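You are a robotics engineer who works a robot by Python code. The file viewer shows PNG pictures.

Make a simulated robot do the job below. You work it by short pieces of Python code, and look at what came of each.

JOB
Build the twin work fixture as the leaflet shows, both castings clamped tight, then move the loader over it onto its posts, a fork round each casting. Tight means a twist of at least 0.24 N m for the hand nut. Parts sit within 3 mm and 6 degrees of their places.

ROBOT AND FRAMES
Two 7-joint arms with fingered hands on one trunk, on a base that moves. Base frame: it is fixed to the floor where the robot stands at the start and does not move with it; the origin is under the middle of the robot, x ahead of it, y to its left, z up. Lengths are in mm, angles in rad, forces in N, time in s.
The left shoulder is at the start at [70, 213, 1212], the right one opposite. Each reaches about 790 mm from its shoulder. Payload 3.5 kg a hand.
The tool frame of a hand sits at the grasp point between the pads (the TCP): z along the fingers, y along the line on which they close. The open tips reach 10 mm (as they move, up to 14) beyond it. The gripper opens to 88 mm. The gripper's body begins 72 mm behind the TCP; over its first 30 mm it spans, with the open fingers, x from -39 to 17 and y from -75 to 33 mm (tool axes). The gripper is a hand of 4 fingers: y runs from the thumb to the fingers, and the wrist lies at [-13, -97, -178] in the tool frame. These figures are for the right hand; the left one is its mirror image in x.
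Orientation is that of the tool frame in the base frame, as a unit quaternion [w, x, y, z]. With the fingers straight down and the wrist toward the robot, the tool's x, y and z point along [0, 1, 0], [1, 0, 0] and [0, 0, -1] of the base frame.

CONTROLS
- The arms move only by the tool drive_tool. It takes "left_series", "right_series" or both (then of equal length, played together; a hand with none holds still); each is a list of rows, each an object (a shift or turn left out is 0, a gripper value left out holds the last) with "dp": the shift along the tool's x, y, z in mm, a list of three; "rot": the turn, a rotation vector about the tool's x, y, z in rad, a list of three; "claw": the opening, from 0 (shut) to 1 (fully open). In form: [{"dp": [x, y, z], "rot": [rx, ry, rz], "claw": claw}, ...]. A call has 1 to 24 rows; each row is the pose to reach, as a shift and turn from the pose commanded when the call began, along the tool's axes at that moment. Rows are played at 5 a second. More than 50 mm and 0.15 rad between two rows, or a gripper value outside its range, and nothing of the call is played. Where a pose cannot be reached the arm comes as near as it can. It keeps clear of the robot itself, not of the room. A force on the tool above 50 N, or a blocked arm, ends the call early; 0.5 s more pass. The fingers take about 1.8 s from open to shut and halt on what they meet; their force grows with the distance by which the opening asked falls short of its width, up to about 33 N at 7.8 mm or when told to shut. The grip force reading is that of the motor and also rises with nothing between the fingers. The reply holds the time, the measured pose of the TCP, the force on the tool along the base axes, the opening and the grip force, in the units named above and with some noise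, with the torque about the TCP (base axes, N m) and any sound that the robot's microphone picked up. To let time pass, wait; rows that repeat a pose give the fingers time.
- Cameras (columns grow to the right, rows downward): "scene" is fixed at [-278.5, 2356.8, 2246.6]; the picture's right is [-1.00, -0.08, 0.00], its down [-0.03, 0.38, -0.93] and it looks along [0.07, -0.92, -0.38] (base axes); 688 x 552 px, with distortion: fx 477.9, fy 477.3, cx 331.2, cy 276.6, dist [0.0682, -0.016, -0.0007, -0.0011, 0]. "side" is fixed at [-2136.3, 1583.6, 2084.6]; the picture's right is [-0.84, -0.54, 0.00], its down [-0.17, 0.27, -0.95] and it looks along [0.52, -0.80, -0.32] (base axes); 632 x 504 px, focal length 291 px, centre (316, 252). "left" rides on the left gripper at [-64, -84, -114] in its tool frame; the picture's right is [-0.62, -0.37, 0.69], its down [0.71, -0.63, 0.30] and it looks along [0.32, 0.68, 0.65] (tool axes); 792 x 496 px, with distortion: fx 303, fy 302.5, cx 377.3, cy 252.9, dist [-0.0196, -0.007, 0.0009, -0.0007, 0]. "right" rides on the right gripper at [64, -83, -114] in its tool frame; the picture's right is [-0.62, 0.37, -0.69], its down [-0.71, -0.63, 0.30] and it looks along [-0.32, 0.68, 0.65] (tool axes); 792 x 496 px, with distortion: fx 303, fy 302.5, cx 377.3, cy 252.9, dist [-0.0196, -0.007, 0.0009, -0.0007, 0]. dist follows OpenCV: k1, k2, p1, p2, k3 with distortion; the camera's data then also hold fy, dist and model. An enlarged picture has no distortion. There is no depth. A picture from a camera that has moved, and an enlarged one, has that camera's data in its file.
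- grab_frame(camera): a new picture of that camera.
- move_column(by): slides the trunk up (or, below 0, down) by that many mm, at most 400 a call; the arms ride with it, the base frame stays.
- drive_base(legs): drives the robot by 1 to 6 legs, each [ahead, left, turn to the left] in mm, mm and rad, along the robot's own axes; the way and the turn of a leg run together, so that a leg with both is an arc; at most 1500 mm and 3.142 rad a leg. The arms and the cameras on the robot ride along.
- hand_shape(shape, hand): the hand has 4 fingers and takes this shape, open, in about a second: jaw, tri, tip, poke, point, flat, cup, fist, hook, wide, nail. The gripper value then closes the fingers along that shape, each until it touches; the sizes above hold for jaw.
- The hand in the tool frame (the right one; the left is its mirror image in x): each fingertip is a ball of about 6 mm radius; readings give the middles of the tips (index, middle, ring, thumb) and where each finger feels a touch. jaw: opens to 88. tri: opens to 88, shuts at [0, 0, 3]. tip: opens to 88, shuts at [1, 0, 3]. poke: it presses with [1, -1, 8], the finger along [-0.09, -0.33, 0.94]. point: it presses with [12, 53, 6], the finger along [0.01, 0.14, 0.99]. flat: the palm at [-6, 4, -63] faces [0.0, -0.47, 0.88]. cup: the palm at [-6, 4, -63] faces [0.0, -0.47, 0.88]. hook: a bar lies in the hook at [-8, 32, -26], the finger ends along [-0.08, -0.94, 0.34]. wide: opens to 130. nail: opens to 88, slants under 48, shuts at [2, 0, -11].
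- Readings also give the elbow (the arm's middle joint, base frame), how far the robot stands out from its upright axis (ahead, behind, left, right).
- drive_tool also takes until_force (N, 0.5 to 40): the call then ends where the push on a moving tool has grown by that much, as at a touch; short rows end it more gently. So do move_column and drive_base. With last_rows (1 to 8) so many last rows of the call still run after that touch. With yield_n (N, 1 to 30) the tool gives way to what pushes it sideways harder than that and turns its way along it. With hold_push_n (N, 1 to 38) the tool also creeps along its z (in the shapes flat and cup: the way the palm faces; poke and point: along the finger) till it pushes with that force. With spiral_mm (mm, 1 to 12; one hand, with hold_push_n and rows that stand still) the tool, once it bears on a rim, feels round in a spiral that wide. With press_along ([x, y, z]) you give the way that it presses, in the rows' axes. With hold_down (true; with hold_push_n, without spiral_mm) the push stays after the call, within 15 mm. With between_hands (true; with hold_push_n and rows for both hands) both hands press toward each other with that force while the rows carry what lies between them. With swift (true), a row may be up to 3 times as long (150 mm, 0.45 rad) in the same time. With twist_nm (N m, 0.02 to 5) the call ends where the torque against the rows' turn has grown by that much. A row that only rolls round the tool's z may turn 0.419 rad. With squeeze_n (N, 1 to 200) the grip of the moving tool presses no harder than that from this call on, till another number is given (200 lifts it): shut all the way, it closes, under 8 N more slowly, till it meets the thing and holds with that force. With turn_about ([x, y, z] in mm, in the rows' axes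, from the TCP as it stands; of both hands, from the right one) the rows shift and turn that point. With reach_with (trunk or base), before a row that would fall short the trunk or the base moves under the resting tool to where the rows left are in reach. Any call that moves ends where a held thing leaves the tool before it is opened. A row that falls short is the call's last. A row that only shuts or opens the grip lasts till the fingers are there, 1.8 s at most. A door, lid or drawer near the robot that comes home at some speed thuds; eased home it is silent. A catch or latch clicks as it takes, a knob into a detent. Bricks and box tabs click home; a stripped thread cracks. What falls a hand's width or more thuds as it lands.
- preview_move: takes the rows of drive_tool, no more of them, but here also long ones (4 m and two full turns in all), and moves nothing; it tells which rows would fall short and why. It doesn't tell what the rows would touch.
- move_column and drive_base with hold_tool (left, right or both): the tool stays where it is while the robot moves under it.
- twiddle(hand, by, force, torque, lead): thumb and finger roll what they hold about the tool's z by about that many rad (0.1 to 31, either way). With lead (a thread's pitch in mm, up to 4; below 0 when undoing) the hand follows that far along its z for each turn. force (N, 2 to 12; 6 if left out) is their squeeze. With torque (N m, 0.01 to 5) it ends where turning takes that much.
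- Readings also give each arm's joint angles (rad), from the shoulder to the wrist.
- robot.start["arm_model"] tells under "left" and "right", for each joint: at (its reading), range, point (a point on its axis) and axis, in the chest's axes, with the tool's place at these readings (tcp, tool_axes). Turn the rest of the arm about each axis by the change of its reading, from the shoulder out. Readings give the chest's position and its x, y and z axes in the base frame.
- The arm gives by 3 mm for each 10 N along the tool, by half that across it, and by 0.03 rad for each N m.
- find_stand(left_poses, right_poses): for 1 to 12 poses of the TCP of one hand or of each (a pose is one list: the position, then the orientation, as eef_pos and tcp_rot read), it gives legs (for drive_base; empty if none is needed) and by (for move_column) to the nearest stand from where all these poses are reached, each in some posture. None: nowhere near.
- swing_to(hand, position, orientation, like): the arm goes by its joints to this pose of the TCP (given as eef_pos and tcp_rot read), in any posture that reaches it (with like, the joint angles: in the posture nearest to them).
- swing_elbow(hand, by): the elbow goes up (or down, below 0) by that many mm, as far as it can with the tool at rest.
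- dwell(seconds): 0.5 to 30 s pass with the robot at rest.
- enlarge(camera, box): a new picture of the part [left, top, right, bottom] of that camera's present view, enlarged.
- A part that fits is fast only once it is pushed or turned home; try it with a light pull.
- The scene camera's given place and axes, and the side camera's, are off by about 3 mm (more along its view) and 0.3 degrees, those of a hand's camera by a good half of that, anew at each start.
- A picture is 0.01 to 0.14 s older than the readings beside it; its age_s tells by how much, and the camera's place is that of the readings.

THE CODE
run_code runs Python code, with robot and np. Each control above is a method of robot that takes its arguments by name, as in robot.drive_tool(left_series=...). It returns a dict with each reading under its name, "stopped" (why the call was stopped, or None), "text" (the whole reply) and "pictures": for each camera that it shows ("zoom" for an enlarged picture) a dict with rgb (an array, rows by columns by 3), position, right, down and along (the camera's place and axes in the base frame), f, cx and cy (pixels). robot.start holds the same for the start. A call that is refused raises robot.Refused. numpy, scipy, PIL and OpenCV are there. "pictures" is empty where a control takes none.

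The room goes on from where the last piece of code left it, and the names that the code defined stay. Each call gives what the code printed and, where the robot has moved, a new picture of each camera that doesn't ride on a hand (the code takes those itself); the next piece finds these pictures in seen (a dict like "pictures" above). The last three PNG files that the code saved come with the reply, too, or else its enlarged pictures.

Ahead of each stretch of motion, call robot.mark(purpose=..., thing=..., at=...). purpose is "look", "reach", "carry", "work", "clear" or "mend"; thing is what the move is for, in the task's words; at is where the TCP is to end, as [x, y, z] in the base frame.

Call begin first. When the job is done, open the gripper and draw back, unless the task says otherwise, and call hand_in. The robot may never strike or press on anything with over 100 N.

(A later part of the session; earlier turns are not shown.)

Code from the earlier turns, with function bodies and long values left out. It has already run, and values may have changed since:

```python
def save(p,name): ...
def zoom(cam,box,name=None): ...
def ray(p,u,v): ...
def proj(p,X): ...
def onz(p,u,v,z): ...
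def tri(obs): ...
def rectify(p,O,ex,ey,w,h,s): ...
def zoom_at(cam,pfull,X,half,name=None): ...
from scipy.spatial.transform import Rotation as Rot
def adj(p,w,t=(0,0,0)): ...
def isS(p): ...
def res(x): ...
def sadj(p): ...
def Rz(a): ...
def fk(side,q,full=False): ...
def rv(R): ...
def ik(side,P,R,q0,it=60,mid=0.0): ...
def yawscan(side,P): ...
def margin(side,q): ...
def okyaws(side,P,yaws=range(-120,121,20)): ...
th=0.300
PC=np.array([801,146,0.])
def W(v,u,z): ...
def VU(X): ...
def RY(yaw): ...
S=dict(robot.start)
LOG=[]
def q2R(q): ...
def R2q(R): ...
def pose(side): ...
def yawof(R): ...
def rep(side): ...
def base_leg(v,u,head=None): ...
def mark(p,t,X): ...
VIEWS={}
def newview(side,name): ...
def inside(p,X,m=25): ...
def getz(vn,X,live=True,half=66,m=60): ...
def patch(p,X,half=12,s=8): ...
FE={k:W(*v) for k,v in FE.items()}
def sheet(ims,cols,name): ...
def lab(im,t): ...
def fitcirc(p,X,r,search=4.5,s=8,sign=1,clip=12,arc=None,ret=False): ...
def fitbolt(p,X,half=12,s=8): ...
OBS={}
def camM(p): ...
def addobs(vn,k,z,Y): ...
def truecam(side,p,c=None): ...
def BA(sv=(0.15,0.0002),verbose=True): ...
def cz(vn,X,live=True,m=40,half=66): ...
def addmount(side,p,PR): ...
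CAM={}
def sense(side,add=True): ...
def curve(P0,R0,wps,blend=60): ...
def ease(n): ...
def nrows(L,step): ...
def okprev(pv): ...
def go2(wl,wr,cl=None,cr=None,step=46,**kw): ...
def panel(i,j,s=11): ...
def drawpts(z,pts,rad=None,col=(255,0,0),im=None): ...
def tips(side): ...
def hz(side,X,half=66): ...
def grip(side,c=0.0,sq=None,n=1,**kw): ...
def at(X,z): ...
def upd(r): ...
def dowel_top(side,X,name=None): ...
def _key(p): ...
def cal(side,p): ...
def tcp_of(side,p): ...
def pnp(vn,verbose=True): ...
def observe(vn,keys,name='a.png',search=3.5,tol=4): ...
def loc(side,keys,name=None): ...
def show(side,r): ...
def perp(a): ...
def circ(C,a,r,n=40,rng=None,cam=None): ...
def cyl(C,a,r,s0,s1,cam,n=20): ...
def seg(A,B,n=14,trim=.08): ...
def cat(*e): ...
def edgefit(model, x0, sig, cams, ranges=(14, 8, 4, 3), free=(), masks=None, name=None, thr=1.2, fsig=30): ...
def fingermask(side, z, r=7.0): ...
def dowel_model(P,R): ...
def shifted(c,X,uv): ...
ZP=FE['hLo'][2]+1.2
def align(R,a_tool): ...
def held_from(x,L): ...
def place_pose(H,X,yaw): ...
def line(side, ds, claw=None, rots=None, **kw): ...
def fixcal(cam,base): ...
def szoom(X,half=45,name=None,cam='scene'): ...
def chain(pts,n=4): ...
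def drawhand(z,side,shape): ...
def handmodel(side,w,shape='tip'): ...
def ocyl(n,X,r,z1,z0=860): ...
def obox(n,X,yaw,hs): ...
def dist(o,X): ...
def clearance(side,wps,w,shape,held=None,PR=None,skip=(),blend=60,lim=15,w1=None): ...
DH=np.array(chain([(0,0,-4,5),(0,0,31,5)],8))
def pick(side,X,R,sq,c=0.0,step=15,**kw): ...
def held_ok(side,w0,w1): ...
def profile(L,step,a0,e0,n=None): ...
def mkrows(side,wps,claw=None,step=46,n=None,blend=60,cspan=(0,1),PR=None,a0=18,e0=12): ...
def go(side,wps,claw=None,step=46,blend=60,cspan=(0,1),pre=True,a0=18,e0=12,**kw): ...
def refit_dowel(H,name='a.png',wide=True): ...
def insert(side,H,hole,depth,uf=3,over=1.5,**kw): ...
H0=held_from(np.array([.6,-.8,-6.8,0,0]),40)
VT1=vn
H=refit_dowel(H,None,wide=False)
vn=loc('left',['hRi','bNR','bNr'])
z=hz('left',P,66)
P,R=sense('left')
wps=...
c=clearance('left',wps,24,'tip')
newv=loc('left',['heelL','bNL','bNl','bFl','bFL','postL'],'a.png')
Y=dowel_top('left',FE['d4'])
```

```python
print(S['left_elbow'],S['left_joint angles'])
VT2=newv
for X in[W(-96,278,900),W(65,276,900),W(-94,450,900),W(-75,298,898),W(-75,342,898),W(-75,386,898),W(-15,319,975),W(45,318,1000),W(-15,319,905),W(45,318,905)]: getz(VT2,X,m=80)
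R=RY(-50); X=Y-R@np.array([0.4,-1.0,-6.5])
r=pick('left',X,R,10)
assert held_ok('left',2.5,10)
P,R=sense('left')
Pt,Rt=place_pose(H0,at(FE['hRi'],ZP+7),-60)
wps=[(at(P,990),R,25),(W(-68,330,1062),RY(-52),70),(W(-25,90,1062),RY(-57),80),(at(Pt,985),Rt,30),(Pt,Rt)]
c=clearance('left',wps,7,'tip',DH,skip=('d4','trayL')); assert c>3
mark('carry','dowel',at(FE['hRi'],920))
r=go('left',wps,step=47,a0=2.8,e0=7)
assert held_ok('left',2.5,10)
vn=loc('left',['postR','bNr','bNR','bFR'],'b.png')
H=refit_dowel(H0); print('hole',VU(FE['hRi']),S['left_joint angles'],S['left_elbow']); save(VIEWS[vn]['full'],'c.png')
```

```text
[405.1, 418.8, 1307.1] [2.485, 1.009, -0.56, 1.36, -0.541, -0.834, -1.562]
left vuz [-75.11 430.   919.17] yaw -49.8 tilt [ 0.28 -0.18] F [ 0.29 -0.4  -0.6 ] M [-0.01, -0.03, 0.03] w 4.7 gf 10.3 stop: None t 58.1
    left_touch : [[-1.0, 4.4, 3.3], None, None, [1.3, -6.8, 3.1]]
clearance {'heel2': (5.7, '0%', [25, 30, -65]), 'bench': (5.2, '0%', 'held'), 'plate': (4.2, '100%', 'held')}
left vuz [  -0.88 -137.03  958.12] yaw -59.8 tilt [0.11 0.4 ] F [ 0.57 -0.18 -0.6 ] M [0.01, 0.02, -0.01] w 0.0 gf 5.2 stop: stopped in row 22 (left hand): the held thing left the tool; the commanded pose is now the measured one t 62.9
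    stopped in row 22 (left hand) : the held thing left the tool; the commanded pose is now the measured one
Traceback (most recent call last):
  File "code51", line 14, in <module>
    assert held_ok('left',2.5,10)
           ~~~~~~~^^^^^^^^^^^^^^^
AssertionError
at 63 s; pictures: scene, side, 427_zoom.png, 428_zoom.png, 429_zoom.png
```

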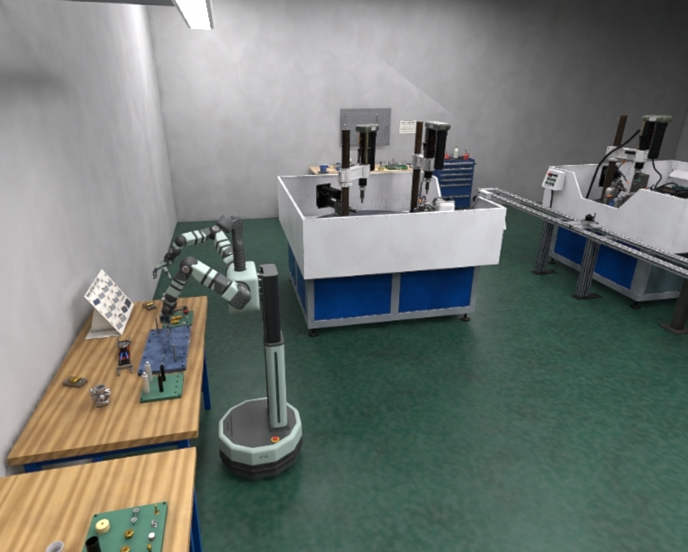

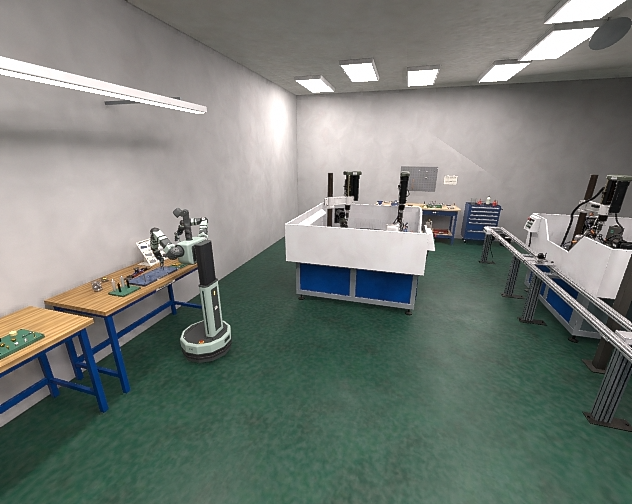

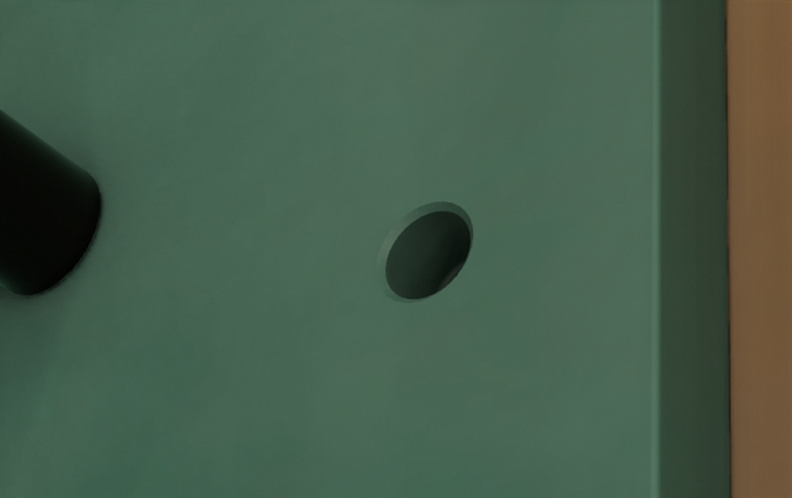

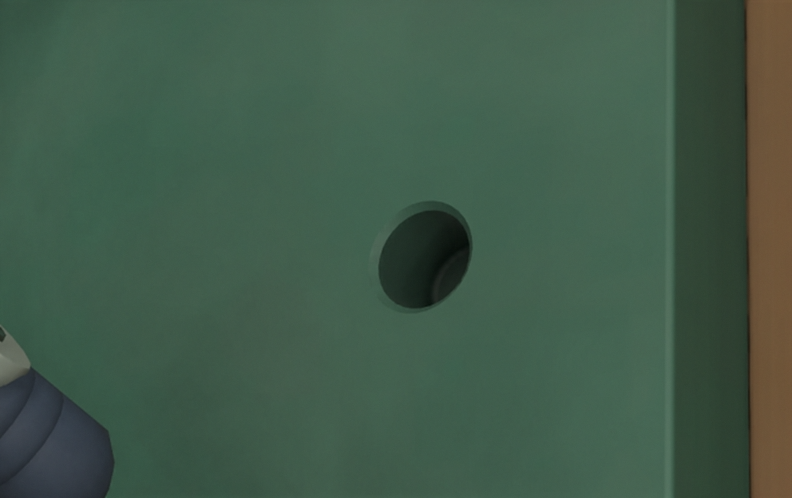

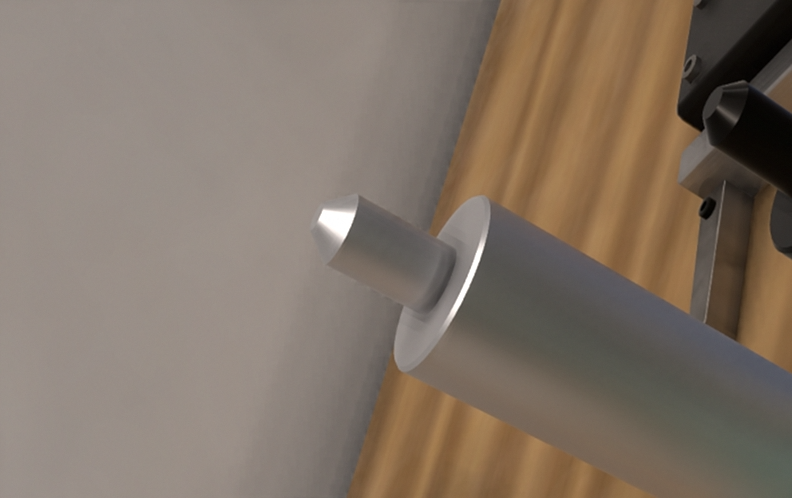

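```python
print(LOG[-1]['text'])
sense('left'); save(CAM['left'],'a.png'); _=szoom(W(0,-130,920),35,'b.png'); _=szoom(W(0,-100,920),30,'c.png','side')
```

```text
clock: 62.9
left_eef_pos: [840.0, 15.9, 958.3]
left_tcp_rot: [-0.003, 0.915, 0.403, 0.0]
left_wrist_force: [0.6, 0.0, -0.6]
left_moment: [0.01, 0.02, -0.01]
left_grip_width: 0.0
left_finger_force: 5.2
left_shape: tip
left_fingertips: [[-1.3, 5.0, 4.4], [7.3, -2.8, -38.8], [20.7, -6.4, -47.7], [0.3, -5.9, 3.3]]
left_joint angles: [2.295, -0.206, 0.314, 1.822, -0.297, 0.051, -0.651]
left_elbow: [623.4, 148.1, 1383.2]
right_eef_pos: [972.7, -276.5, 1131.3]
right_tcp_rot: [0.001, 0.724, 0.69, -0.001]
right_wrist_force: [-0.2, 0.2, 0.1]
right_moment: [0.02, -0.03, -0.02]
right_grip_width: 87.2
right_finger_force: 0.1
right_shape: jaw
right_fingertips: [[5.0, 48.6, 2.5], [-8.7, 49.6, 2.3], [-22.4, 49.7, -0.1], [-0.4, -49.7, 0.3]]
right_joint angles: [2.679, 0.906, 0.632, 1.869, 1.136, 0.005, -0.436]
right_elbow: [674.8, -444.3, 1376.7]
left joints allow a turn about the tool's z of: [2.269, -0.349]
trunk travel left (down, up): [-776.0, 64.0]
robot x, y, heading: [373.7, -80.3, 0.308]
stands out: [571.0, 265.0, 274.0, 515.0]
chest position: [379.3, -84.0, 1212.1]
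chest axes: [[0.9543, 0.2987, -0.0025], [-0.2987, 0.9543, 0.0016], [0.0029, -0.0008, 1.0]]
stopped in row 22 (left hand): the held thing left the tool; the commanded pose is now the measured one
at 63 s; pictures: a.png, b.png, c.png
```

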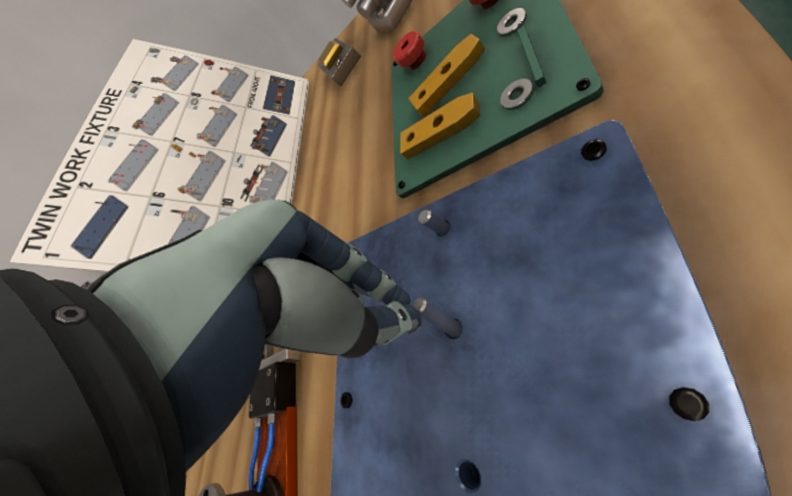

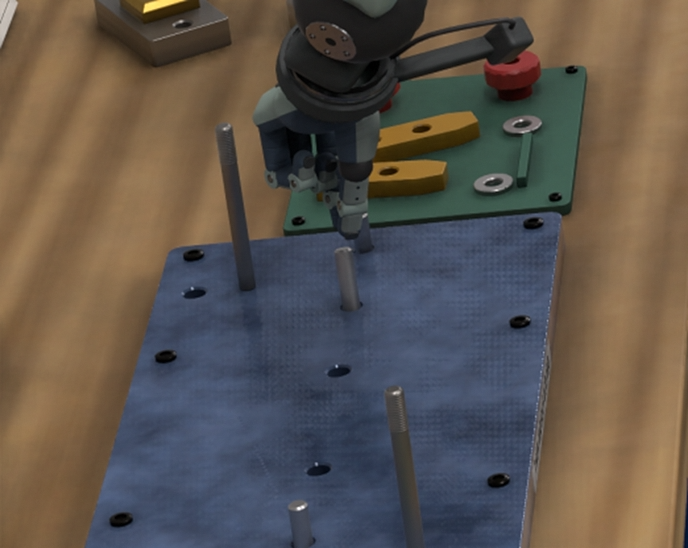

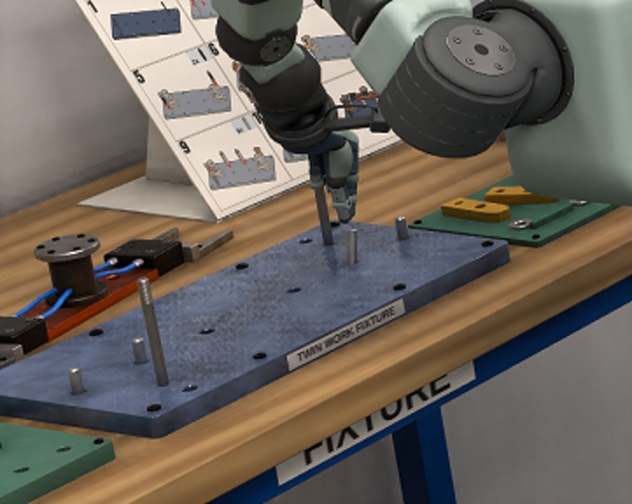

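```python
vn=loc('left',['postR','bNr','bNR','bFr'],'b.png')
Xg=at(FE['hRi'],925); z=hz('left',Xg,66); zs=szoom(Xg,20); zd=szoom(Xg,20,cam='side')
pf=cal('left',CAM['left'])
top,e=tri([(pf,419,304),(szoom(W(0,-130,920),35),344,251)]); print(VU(top),e)
def dowel_free(x,cam):
    a=np.array([x[3],x[4],-1]); a/=np.linalg.norm(a); C=x[:3]
    return cat(circ(C,a,3.8,30),circ(C+a*1.2,a,5,14,(-80,80),cam),cyl(C,a,5,2,(C[2]-ZP)-3,cam,22))
d=at(FE['hRi'],ZP)-top
x,sd=edgefit(dowel_free,np.array([*top,d[0]/-d[2],d[1]/-d[2]]),np.array([1.5,1.5,1.5,.05,.05]),[z,zs,zd],free=(1,2),fsig=1.5,name='a.png',ranges=(8,5,3,3))
a=np.array([x[3],x[4],-1]); a/=np.linalg.norm(a); print('top',VU(x[:3]),'axis',np.degrees(VU(a+PC)[:2]),'bot',VU(x[:3]+40*a),'hole',VU(FE['hRi']),ZP,sd)
```

```text
L30 corr [-0.9  -0.06 -0.44 -0.01  1.2  -0.27] {'postR': 0.04, 'bNr': 0.04, 'bNR': 0.04, 'bFr': 0.07}
[   2.46 -142.67  934.46] [0.51, 0.51]
top [   3.08 -142.48  935.33] axis [-2.78 15.12] bot [   1.14 -131.93  896.8 ] hole [   1.34 -132.78  901.07] 902.2781010341429 [0.24 0.04 0.31 0.01 0.  ]
at 63 s; pictures: b.png, a.png
```

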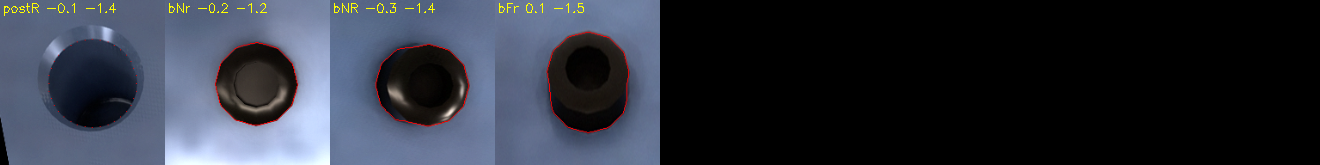

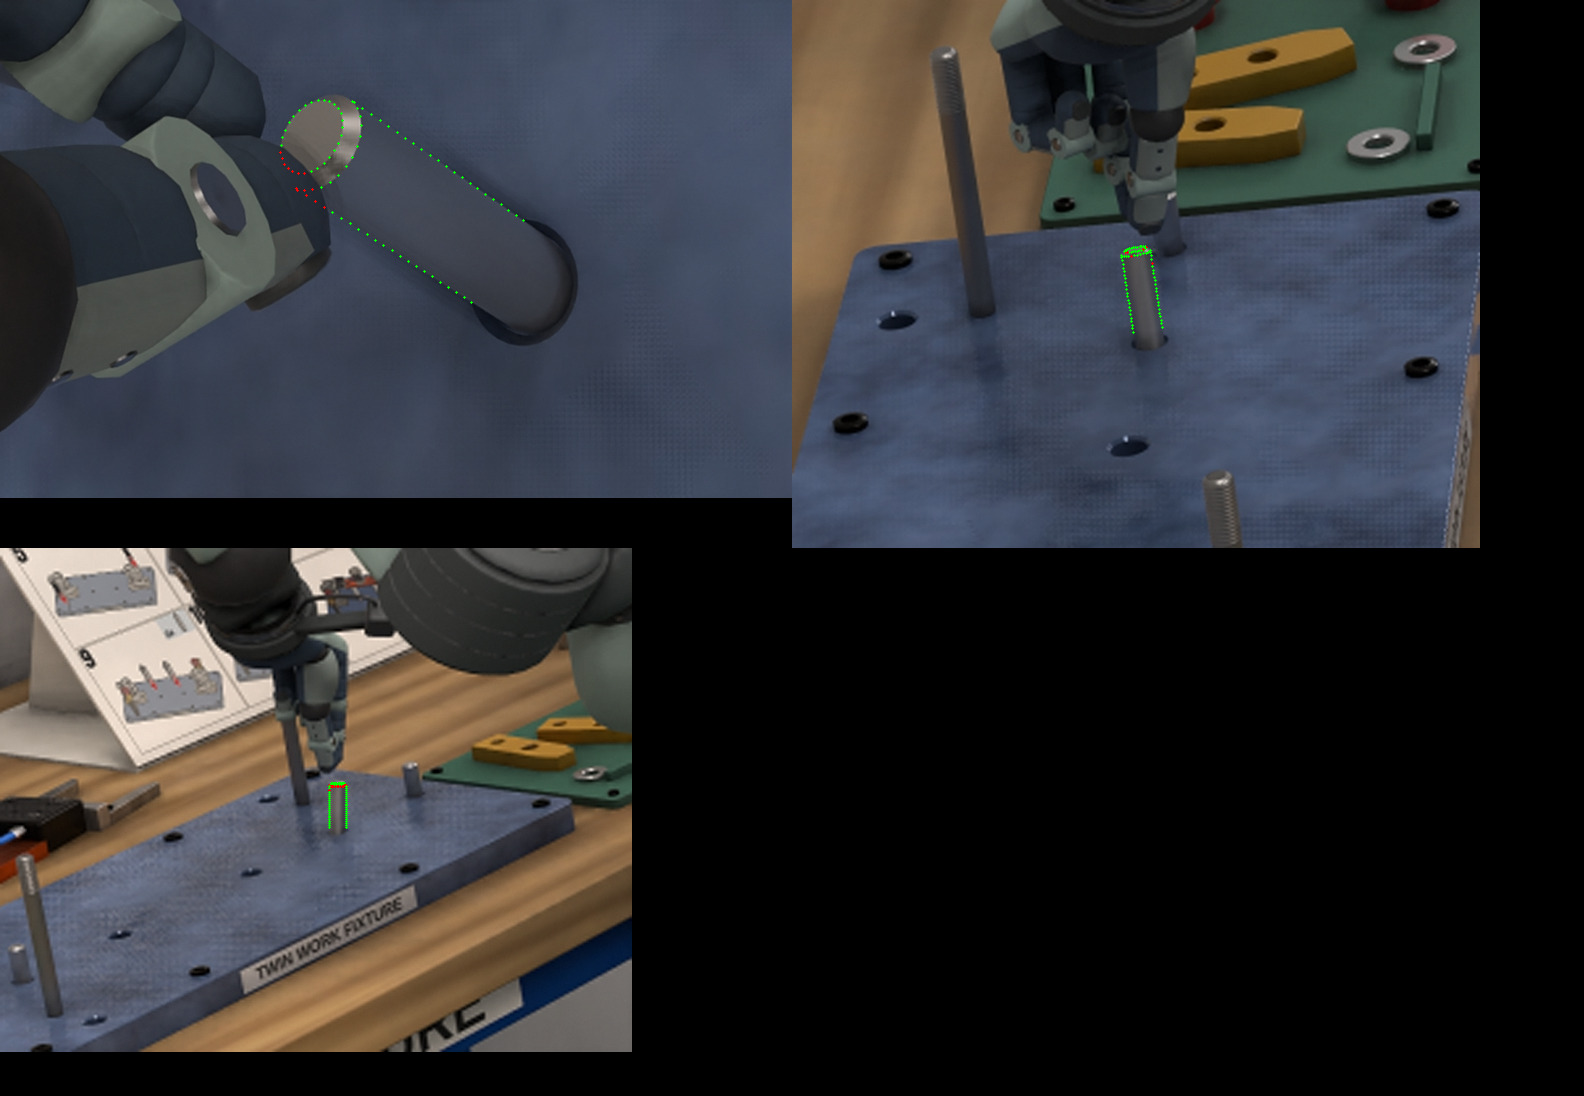

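```python
topd=x[:3].copy(); ad=a.copy()
def tilt_to(R,axis):
    v=np.cross(R[:,2],axis); s=np.linalg.norm(v); return Rot.from_rotvec(v/s*np.arcsin(s)).as_matrix()@R
Rg=tilt_to(RY(-65),ad); Pg=topd-Rg@np.array([0.3,-0.8,-7.5])
wps=[(Pg-ad*24,Rg,6),(Pg-ad*18,Rg)]
c=clearance('left',wps+[(Pg,Rg)],24,'tip',skip=('d4',)); assert c>3
mark('mend','dowel',Pg)
r=go('left',[(Pg-ad*19,Rg)],claw=.29,step=25,cspan=(0,.5))
vn=loc('left',['postR','bNr','bNR','bFr'],'b.png')
z=hz('left',Xg,66); zs=szoom(Xg,20); zd=szoom(Xg,20,cam='side')
x2,sd=edgefit(dowel_free,x,np.array([.7,.7,.7,.03,.03]),[z,zs,zd],free=(1,2),fsig=1.5,name='a.png',ranges=(6,4,3,3)); print(VU(x2[:3]),x2-x,S['left_fingertips'])
```

```text
clearance {'studR': (5.3, '100%', [25, 30, -65]), 'plate': (12.6, '100%', [0, 18, 2])}
left vuz [   2.52 -146.54  946.48] yaw -64.5 tilt [-2.88 15.14] F [-0.33 -0.73 -0.6 ] M [-0.02, -0.02, 0.03] w 22.8 gf 0.1 stop: None t 64.5
L31 corr [-0.85 -0.35 -0.77 -0.11  0.47  0.87] {'postR': 0.05, 'bNr': 0.09, 'bNR': 0.06, 'bFr': 0.06}
[   2.98 -142.3   935.56] [-0.14  0.15  0.23  0.01 -0.  ] [[0.1, 19.1, 3.9], [7.3, -2.8, -38.8], [21.1, -6.0, -45.7], [0.0, -19.9, 3.7]]
at 64 s; pictures: scene, side, b.png, a.png
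```

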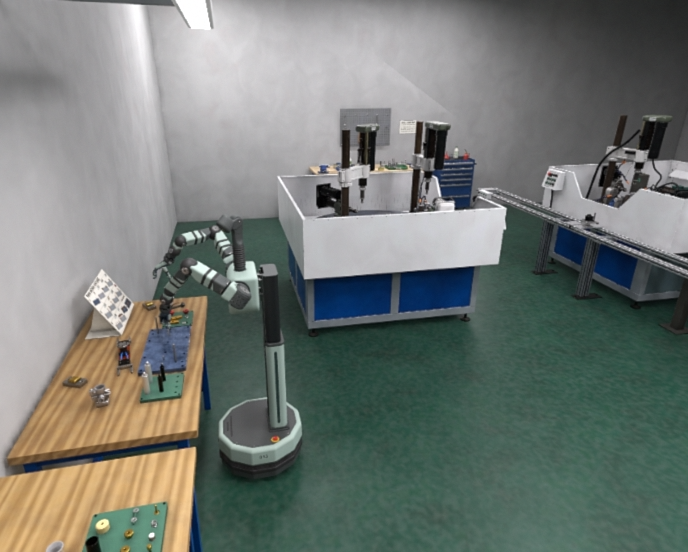

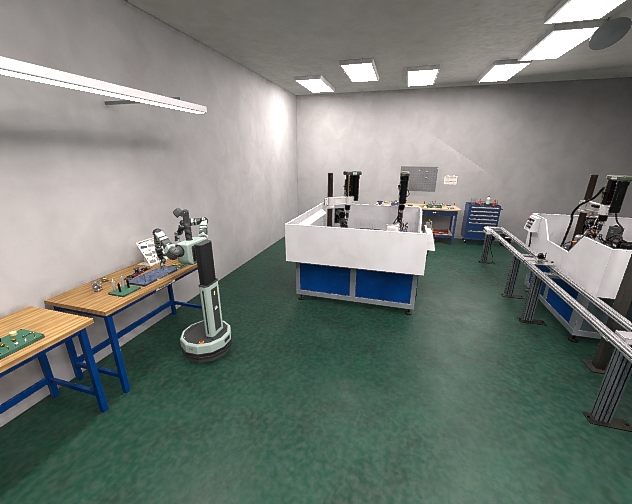

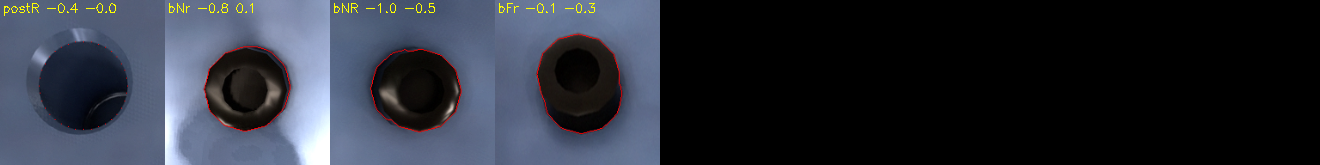

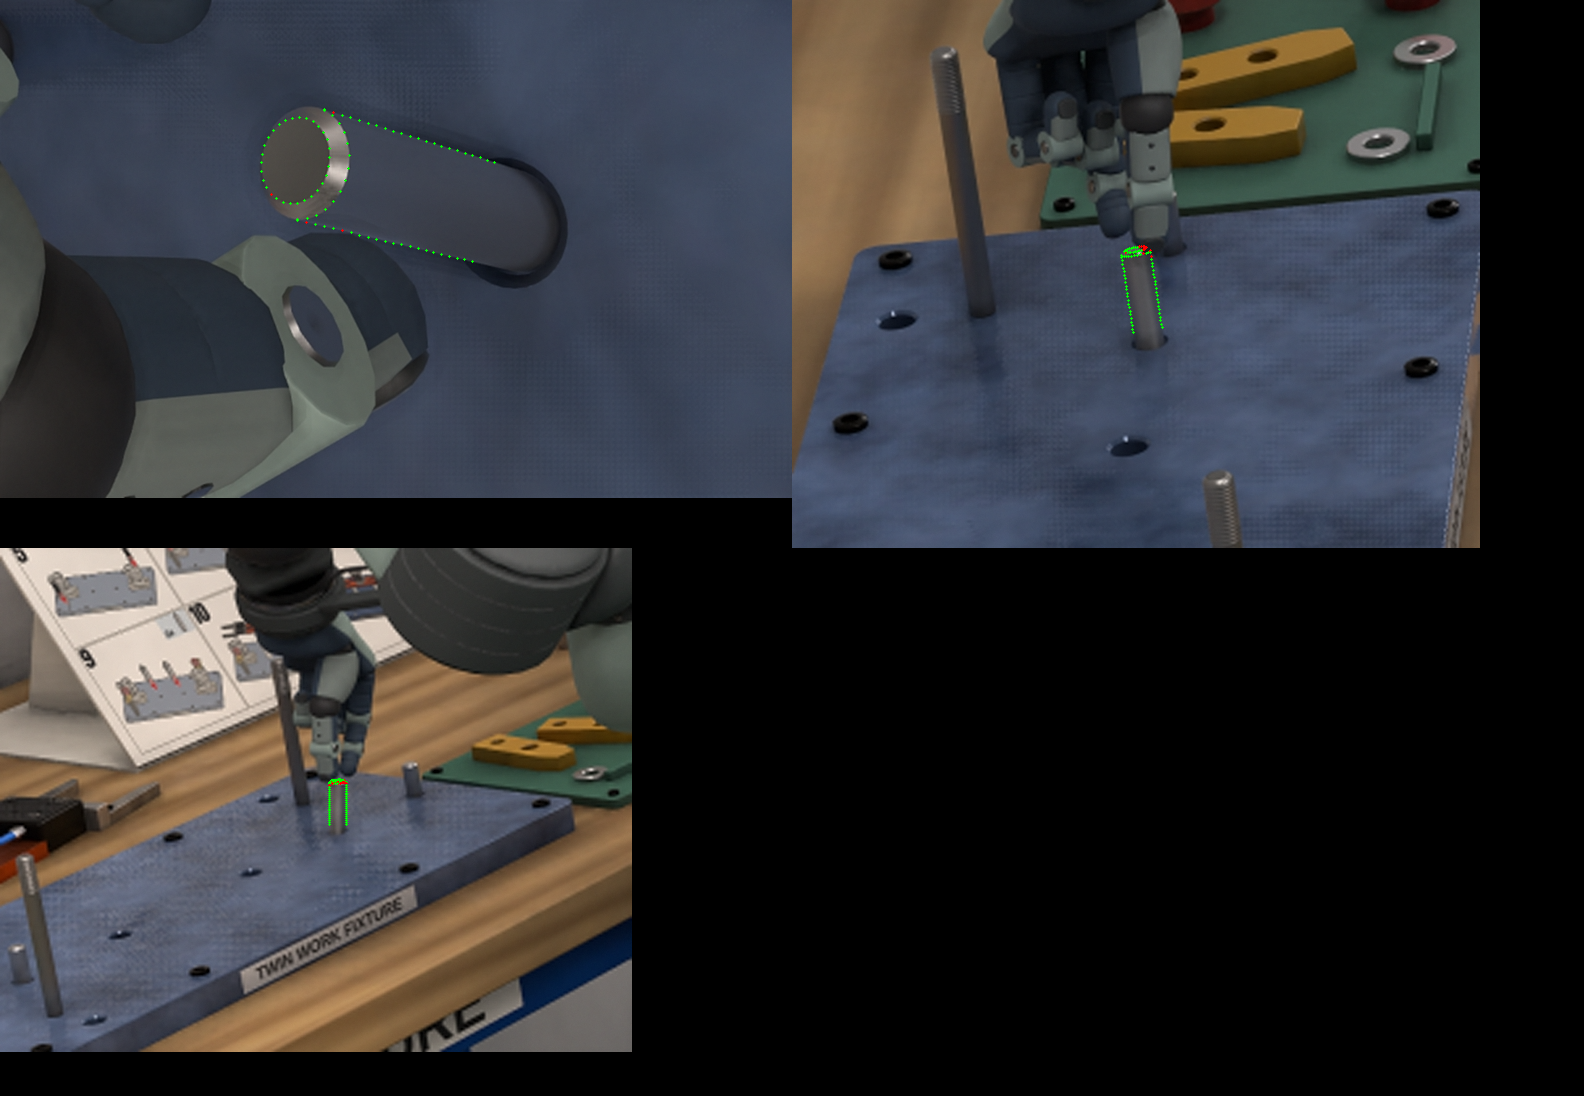

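```python
Pg=x2[:3]-Rg@np.array([0.0,-1.0,-6.5])
r=pick('left',Pg,Rg,7,step=12)
assert held_ok('left',2.5,10)
vn=loc('left',['postR','bNr','bNR','bFr'])
P,R=sense('left'); piv=at(FE['hRi'],ZP-3); w=rv(tilt_to(R,np.array([0,0,-1.]))@R.T)
ds=[];ws=[]
for f in(.25,.55,.85,1):
    Rw=Rot.from_rotvec(w*f).as_matrix(); ds.append(piv+Rw@(P-piv)-P); ws.append(w*f)
for dz in(3,6,9,11.5): ds.append(ds[3]-[0,0,dz]); ws.append(w)
r=line('left',ds,rots=ws,until_force=3.5)
vn=loc('left',['postR','bNr','bNR','bFr'])
z=hz('left',Xg,66); zs=szoom(Xg,20); zd=szoom(Xg,20,cam='side')
x3,sd=edgefit(dowel_free,np.array([*at(FE['hRi'],926.3),0,0]),np.array([1,1,2,.03,.03]),[z,zs,zd],free=(1,2),fsig=1.5,masks=[fingermask('left',z),None,None],name='a.png',ranges=(10,6,4,3)); print(VU(x3[:3]),np.degrees(x3[3:]))
```

```text
left vuz [   3.09 -140.56  928.82] yaw -64.4 tilt [-2.76 14.97] F [ 1.02 -1.78 -0.2 ] M [-0.01, 0.0, -0.01] w 3.6 gf 6.7 stop: None t 67.5
    left_touch : [[-0.5, 2.8, 4.3], None, None, [-0.1, -7.0, 1.9]]
L32 corr [-0.74  0.04 -0.33  0.18  0.32 -0.13] {'postR': 0.14, 'bNr': 0.14, 'bNR': 0.03, 'bFr': 0.09}
left vuz [   2.79 -133.32  920.59] yaw -65.1 tilt [-0.4  0.2] F [ 1.33 -1.46  0.1 ] M [-0.02, 0.01, -0.02] w 3.6 gf 7.1 stop: stopped in row 8 (left hand): the force on the tool changed by as much as was asked; the commanded pose now lies on the row's line, as far along as the tool got t 70.0
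    left_touch : [[-1.3, 3.1, 4.6], None, None, [-1.5, -6.4, 2.2]]
    stopped in row 8 (left hand) : the force on the tool changed by as much as was asked; the commanded pose now lies on the row's line, as far along as the tool got
L33 corr [-0.42 -0.09  0.21  0.18  0.83 -0.12] {'bNr': 0.02, 'bNR': 0.04, 'bFr': 0.03}
[   1.49 -133.14  926.03] [-3.45  3.13]
at 70 s; pictures: scene, side, a.png
```

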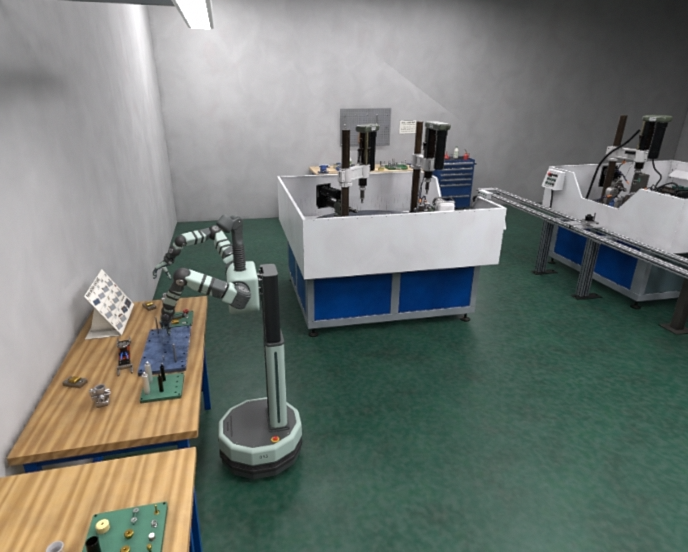

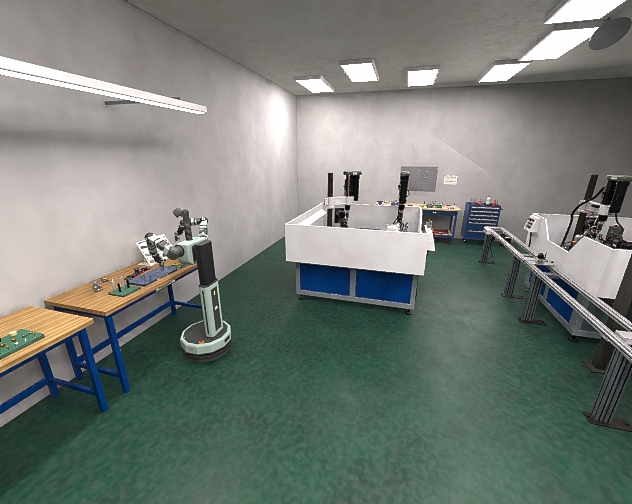

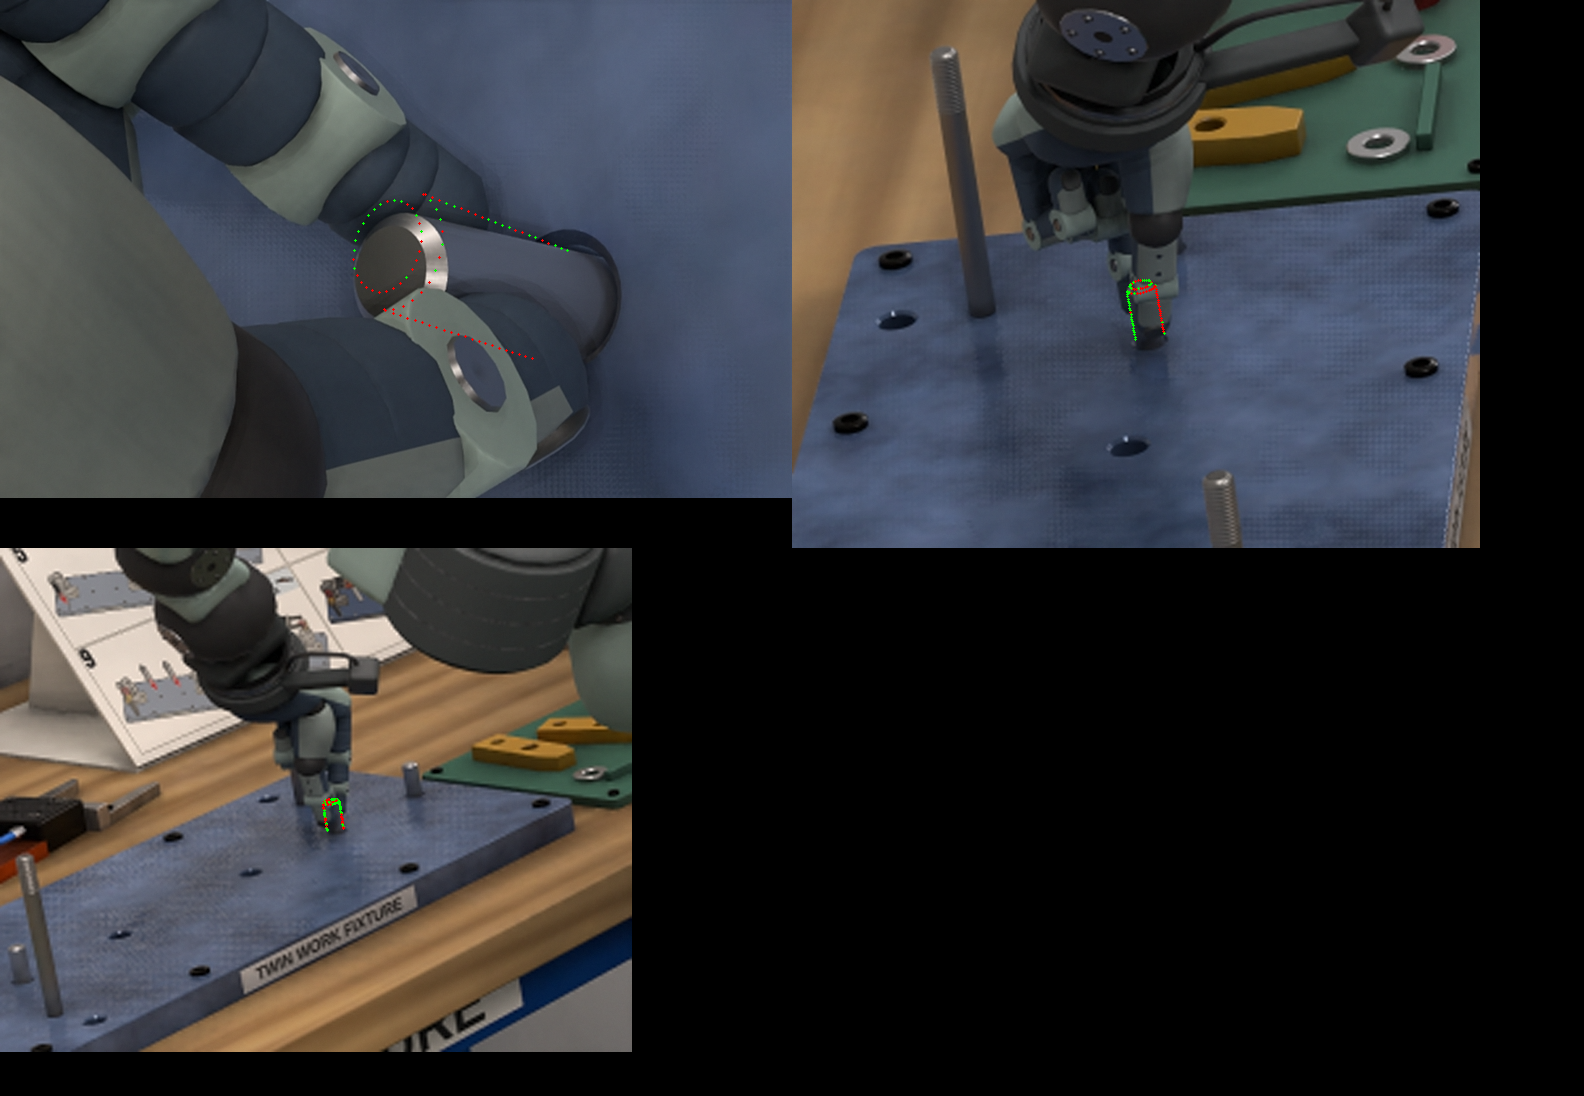

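```python
ocyl('d4',FE['hRi'],5,926.5)
VR=newview('right','R3'); pR=VR['full']
zR=zoom('right',[275,255,407,338]); VR['zooms'].append(zR); zR=cal('right',zR)
zS=szoom(W(155,-575,895),20)
zL=cz(VT1,W(155,-575,895),live=False,m=10)
sheet([zR['rgb'],zL['rgb'],zS['rgb'],szoom(W(395,235,895),20)['rgb']],2,'a.png')
zSL=szoom(W(395,235,895),20); zDL=szoom(W(395,235,895),20,cam='side')
ims=[patch(zR,W(155,-575,898),70,4),patch(zL,W(155,-575,898),70,4),patch(zS,W(155,-575,898),70,4),patch(zSL,W(395,235,898),70,4),patch(cal('left',VIEWS['L1']['full']),W(395,235,898),70,4),patch(cal('right',VIEWS['R1']['full']),W(395,235,898),70,4)]
sheet(ims,3,'b.png')
```

```text
at 70 s; pictures: a.png, b.png
```

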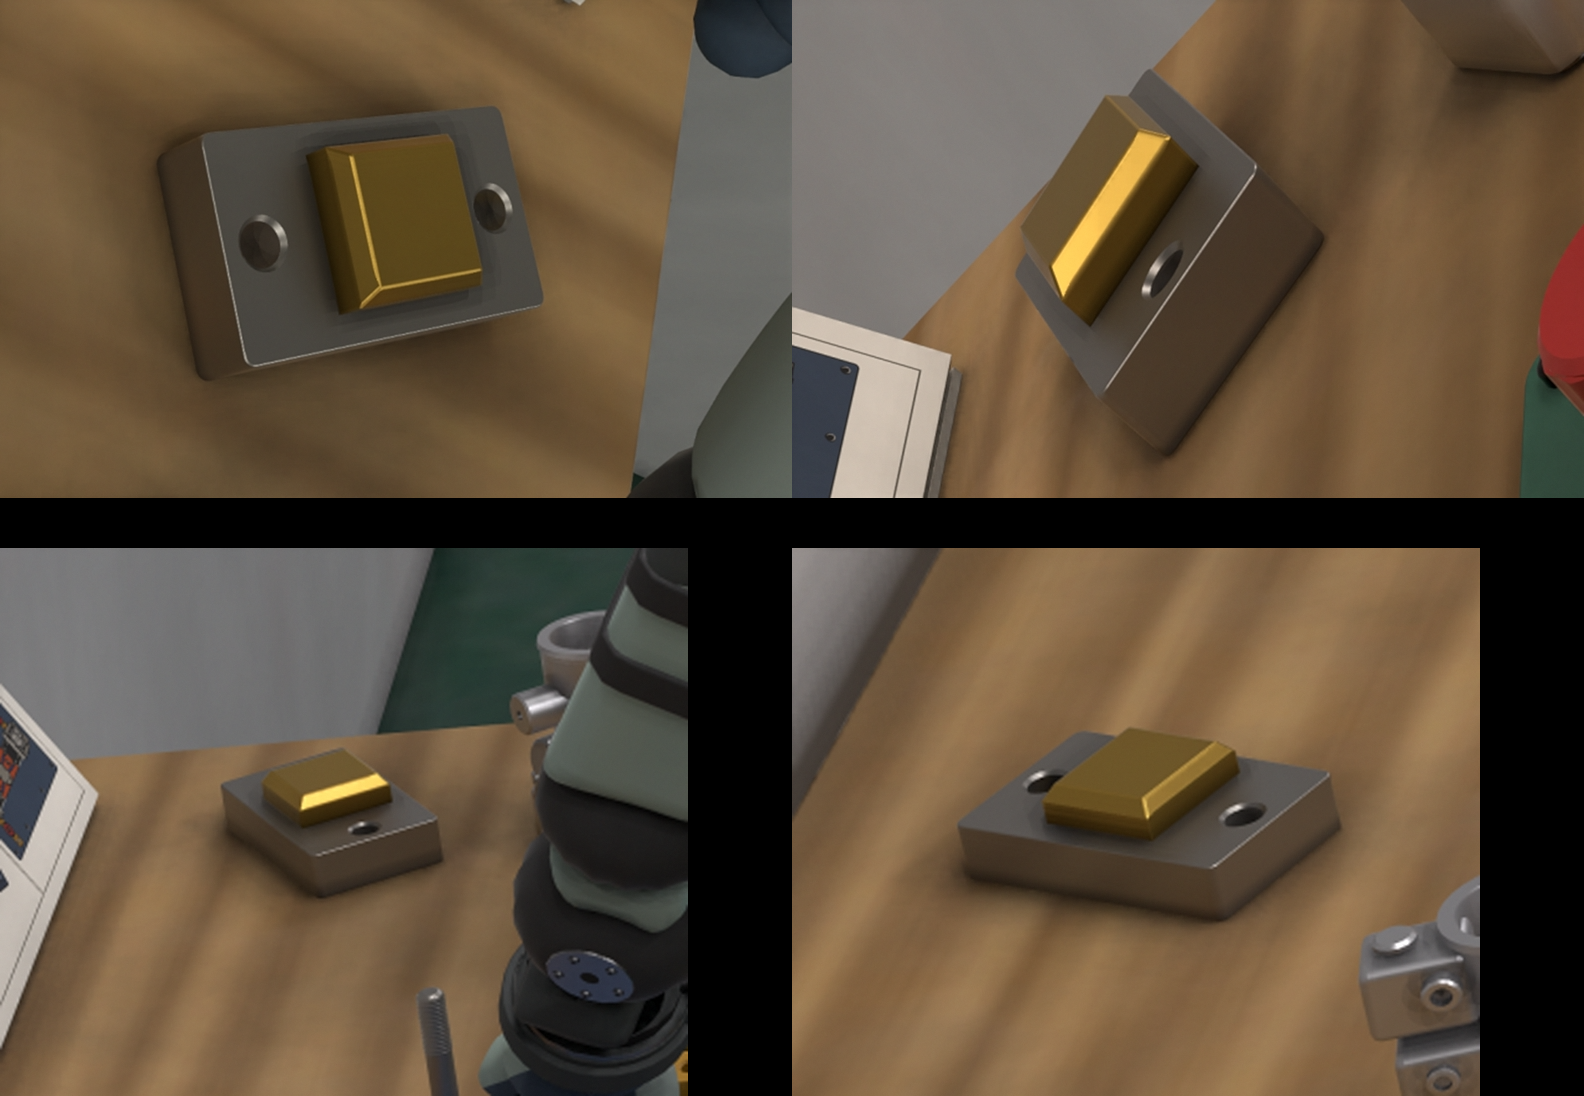

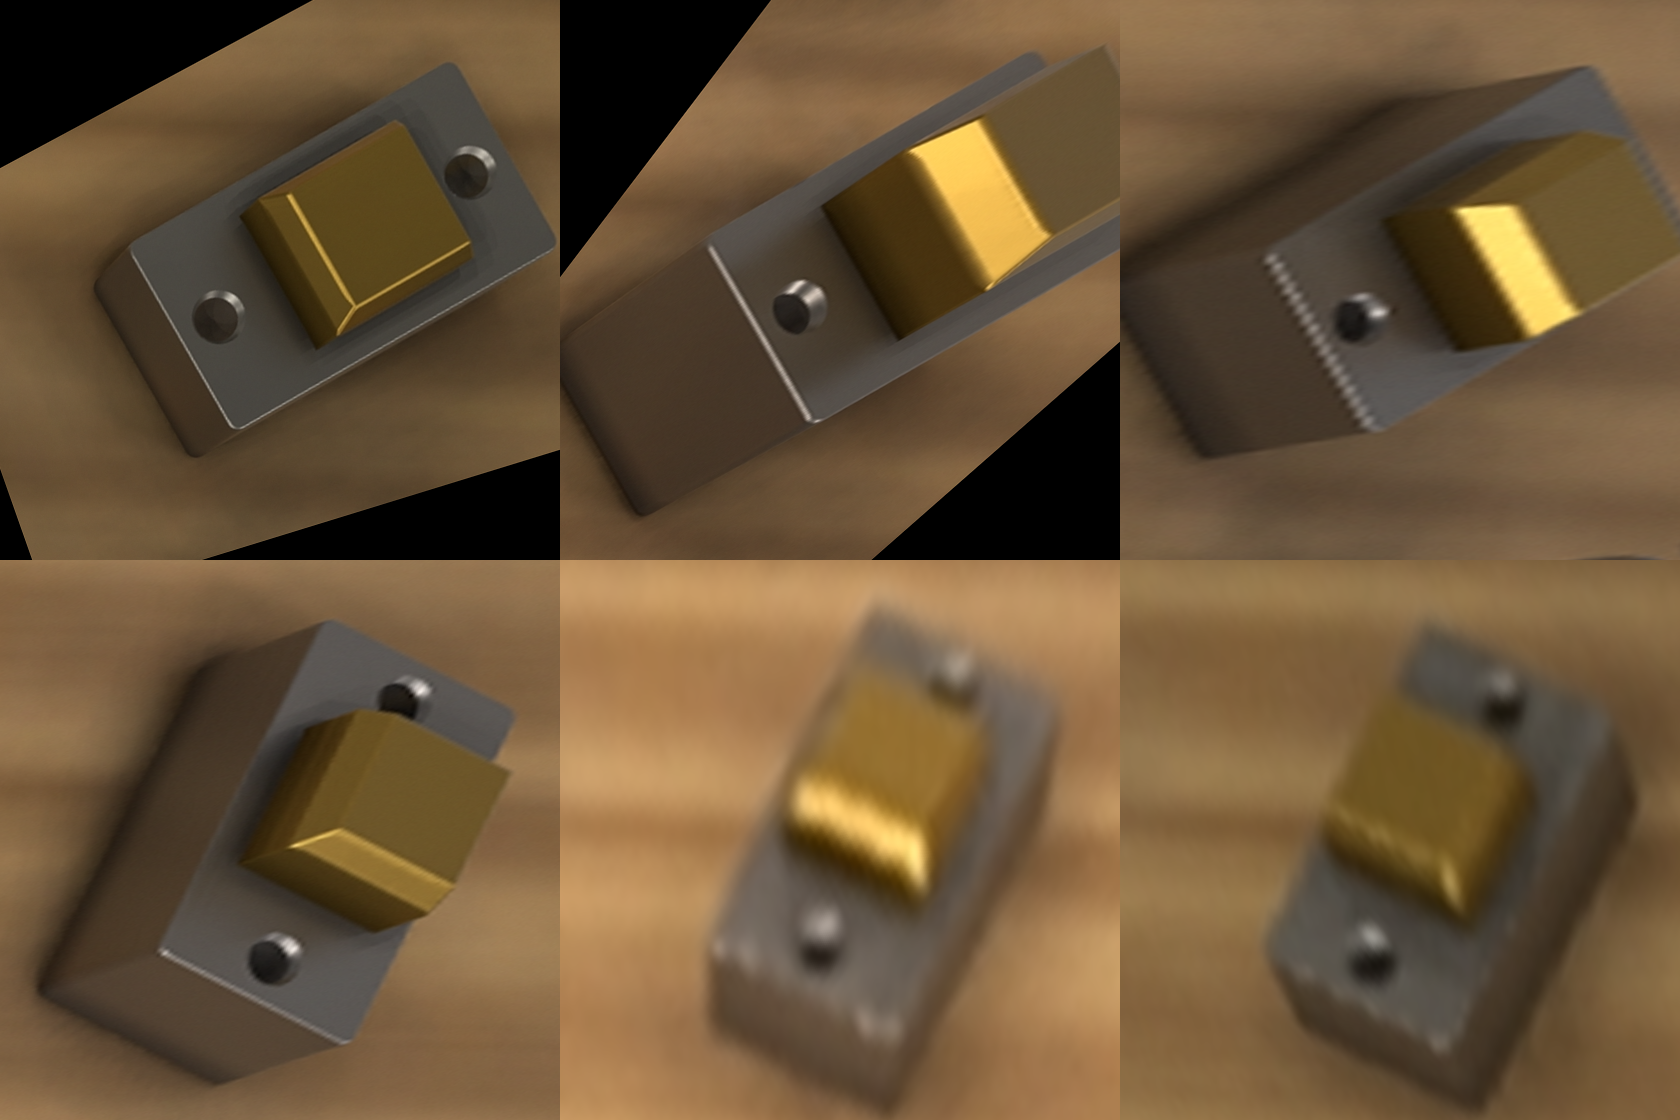

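```python
def frame(x):  # x: position, bearing (rad, about z from +v), tilts
    R=Rot.from_rotvec([x[4],x[5],0]).as_matrix()@Rz(th+x[3]); return np.array(x[:3]),R
def vis_rect(C,R,hx,hy,z,cam,n=10,only_front=False,only_back=False):
    out=[]; c=[(hx,hy),(-hx,hy),(-hx,-hy),(hx,-hy)]; nr=[(0,1),(-1,0),(0,-1),(1,0)]
    for i in range(4):
        A_=C+R@[*c[i],z]; B_=C+R@[*c[(i+1)%4],z]; front=(R@[*nr[i],0])@(cam-A_)>0
        if (only_front and not front) or (only_back and front): continue
        out.append(seg(A_,B_,n))
    return out
ND=np.array([47,27,20,19,19,8.5,12,3.])
def nest_model(dims=None,cref=None):
    def m(x,cam):
        C,R=frame(x); d=x[6:] if dims is None else dims; C0,R0=cref
        def rect(hx,hy,z,n,mode):
            out=[]; c=[(hx,hy),(-hx,hy),(-hx,-hy),(hx,-hy)]; nr=[(0,1),(-1,0),(0,-1),(1,0)]
            for i in range(4):
                front=(R0@[*nr[i],0])@(cam-(C0+R0@[*c[i],0]))>3
                if mode=='front' and not front: continue
                out.append(seg(C+R@[*c[i],z],C+R@[*c[(i+1)%4],z],n))
            return out
        e=rect(d[0],d[1],0,16,'all')+rect(d[0],d[1],-d[2],10,'front')+rect(d[3],d[4],0,10,'front')+rect(d[3],d[4],d[5],8,'front')+rect(d[3]-d[7],d[4]-d[7],d[6],10,'all')
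        e+=[circ(C+R@[s*36,0,0],R[:,2],6.4,20) for s in(1,-1)]
        return cat(*e)
    return m
x0=np.array([*W(164,-591,897.5),np.radians(-60),0,0,*ND])
xn,sd=edgefit(nest_model(None,frame(x0)),x0,np.array([3,3,2,.04,1e-4,1e-4,1,1,1,1,1,1.5,1.5,1]),[zR,zL,zS],free=(1,2),fsig=4,name='a.png',ranges=(10,6,4,3,3))
print(VU(xn[:3]),np.degrees(xn[3]),xn[6:],sd,edgefit.off)
```

```text
[ 162.88 -589.82  899.66] -60.07436478892914 [47.1  27.06 19.59 18.87 18.96  8.35 12.7   2.52] [0.33 0.23 0.49 0.   0.   0.   0.09 0.05 0.12 0.08 0.07 0.13 0.09 0.07] [[ 0.   -0.  ]
 [ 4.5   1.36]
 [ 1.84 -2.1 ]]
at 70 s; pictures: a.png
```

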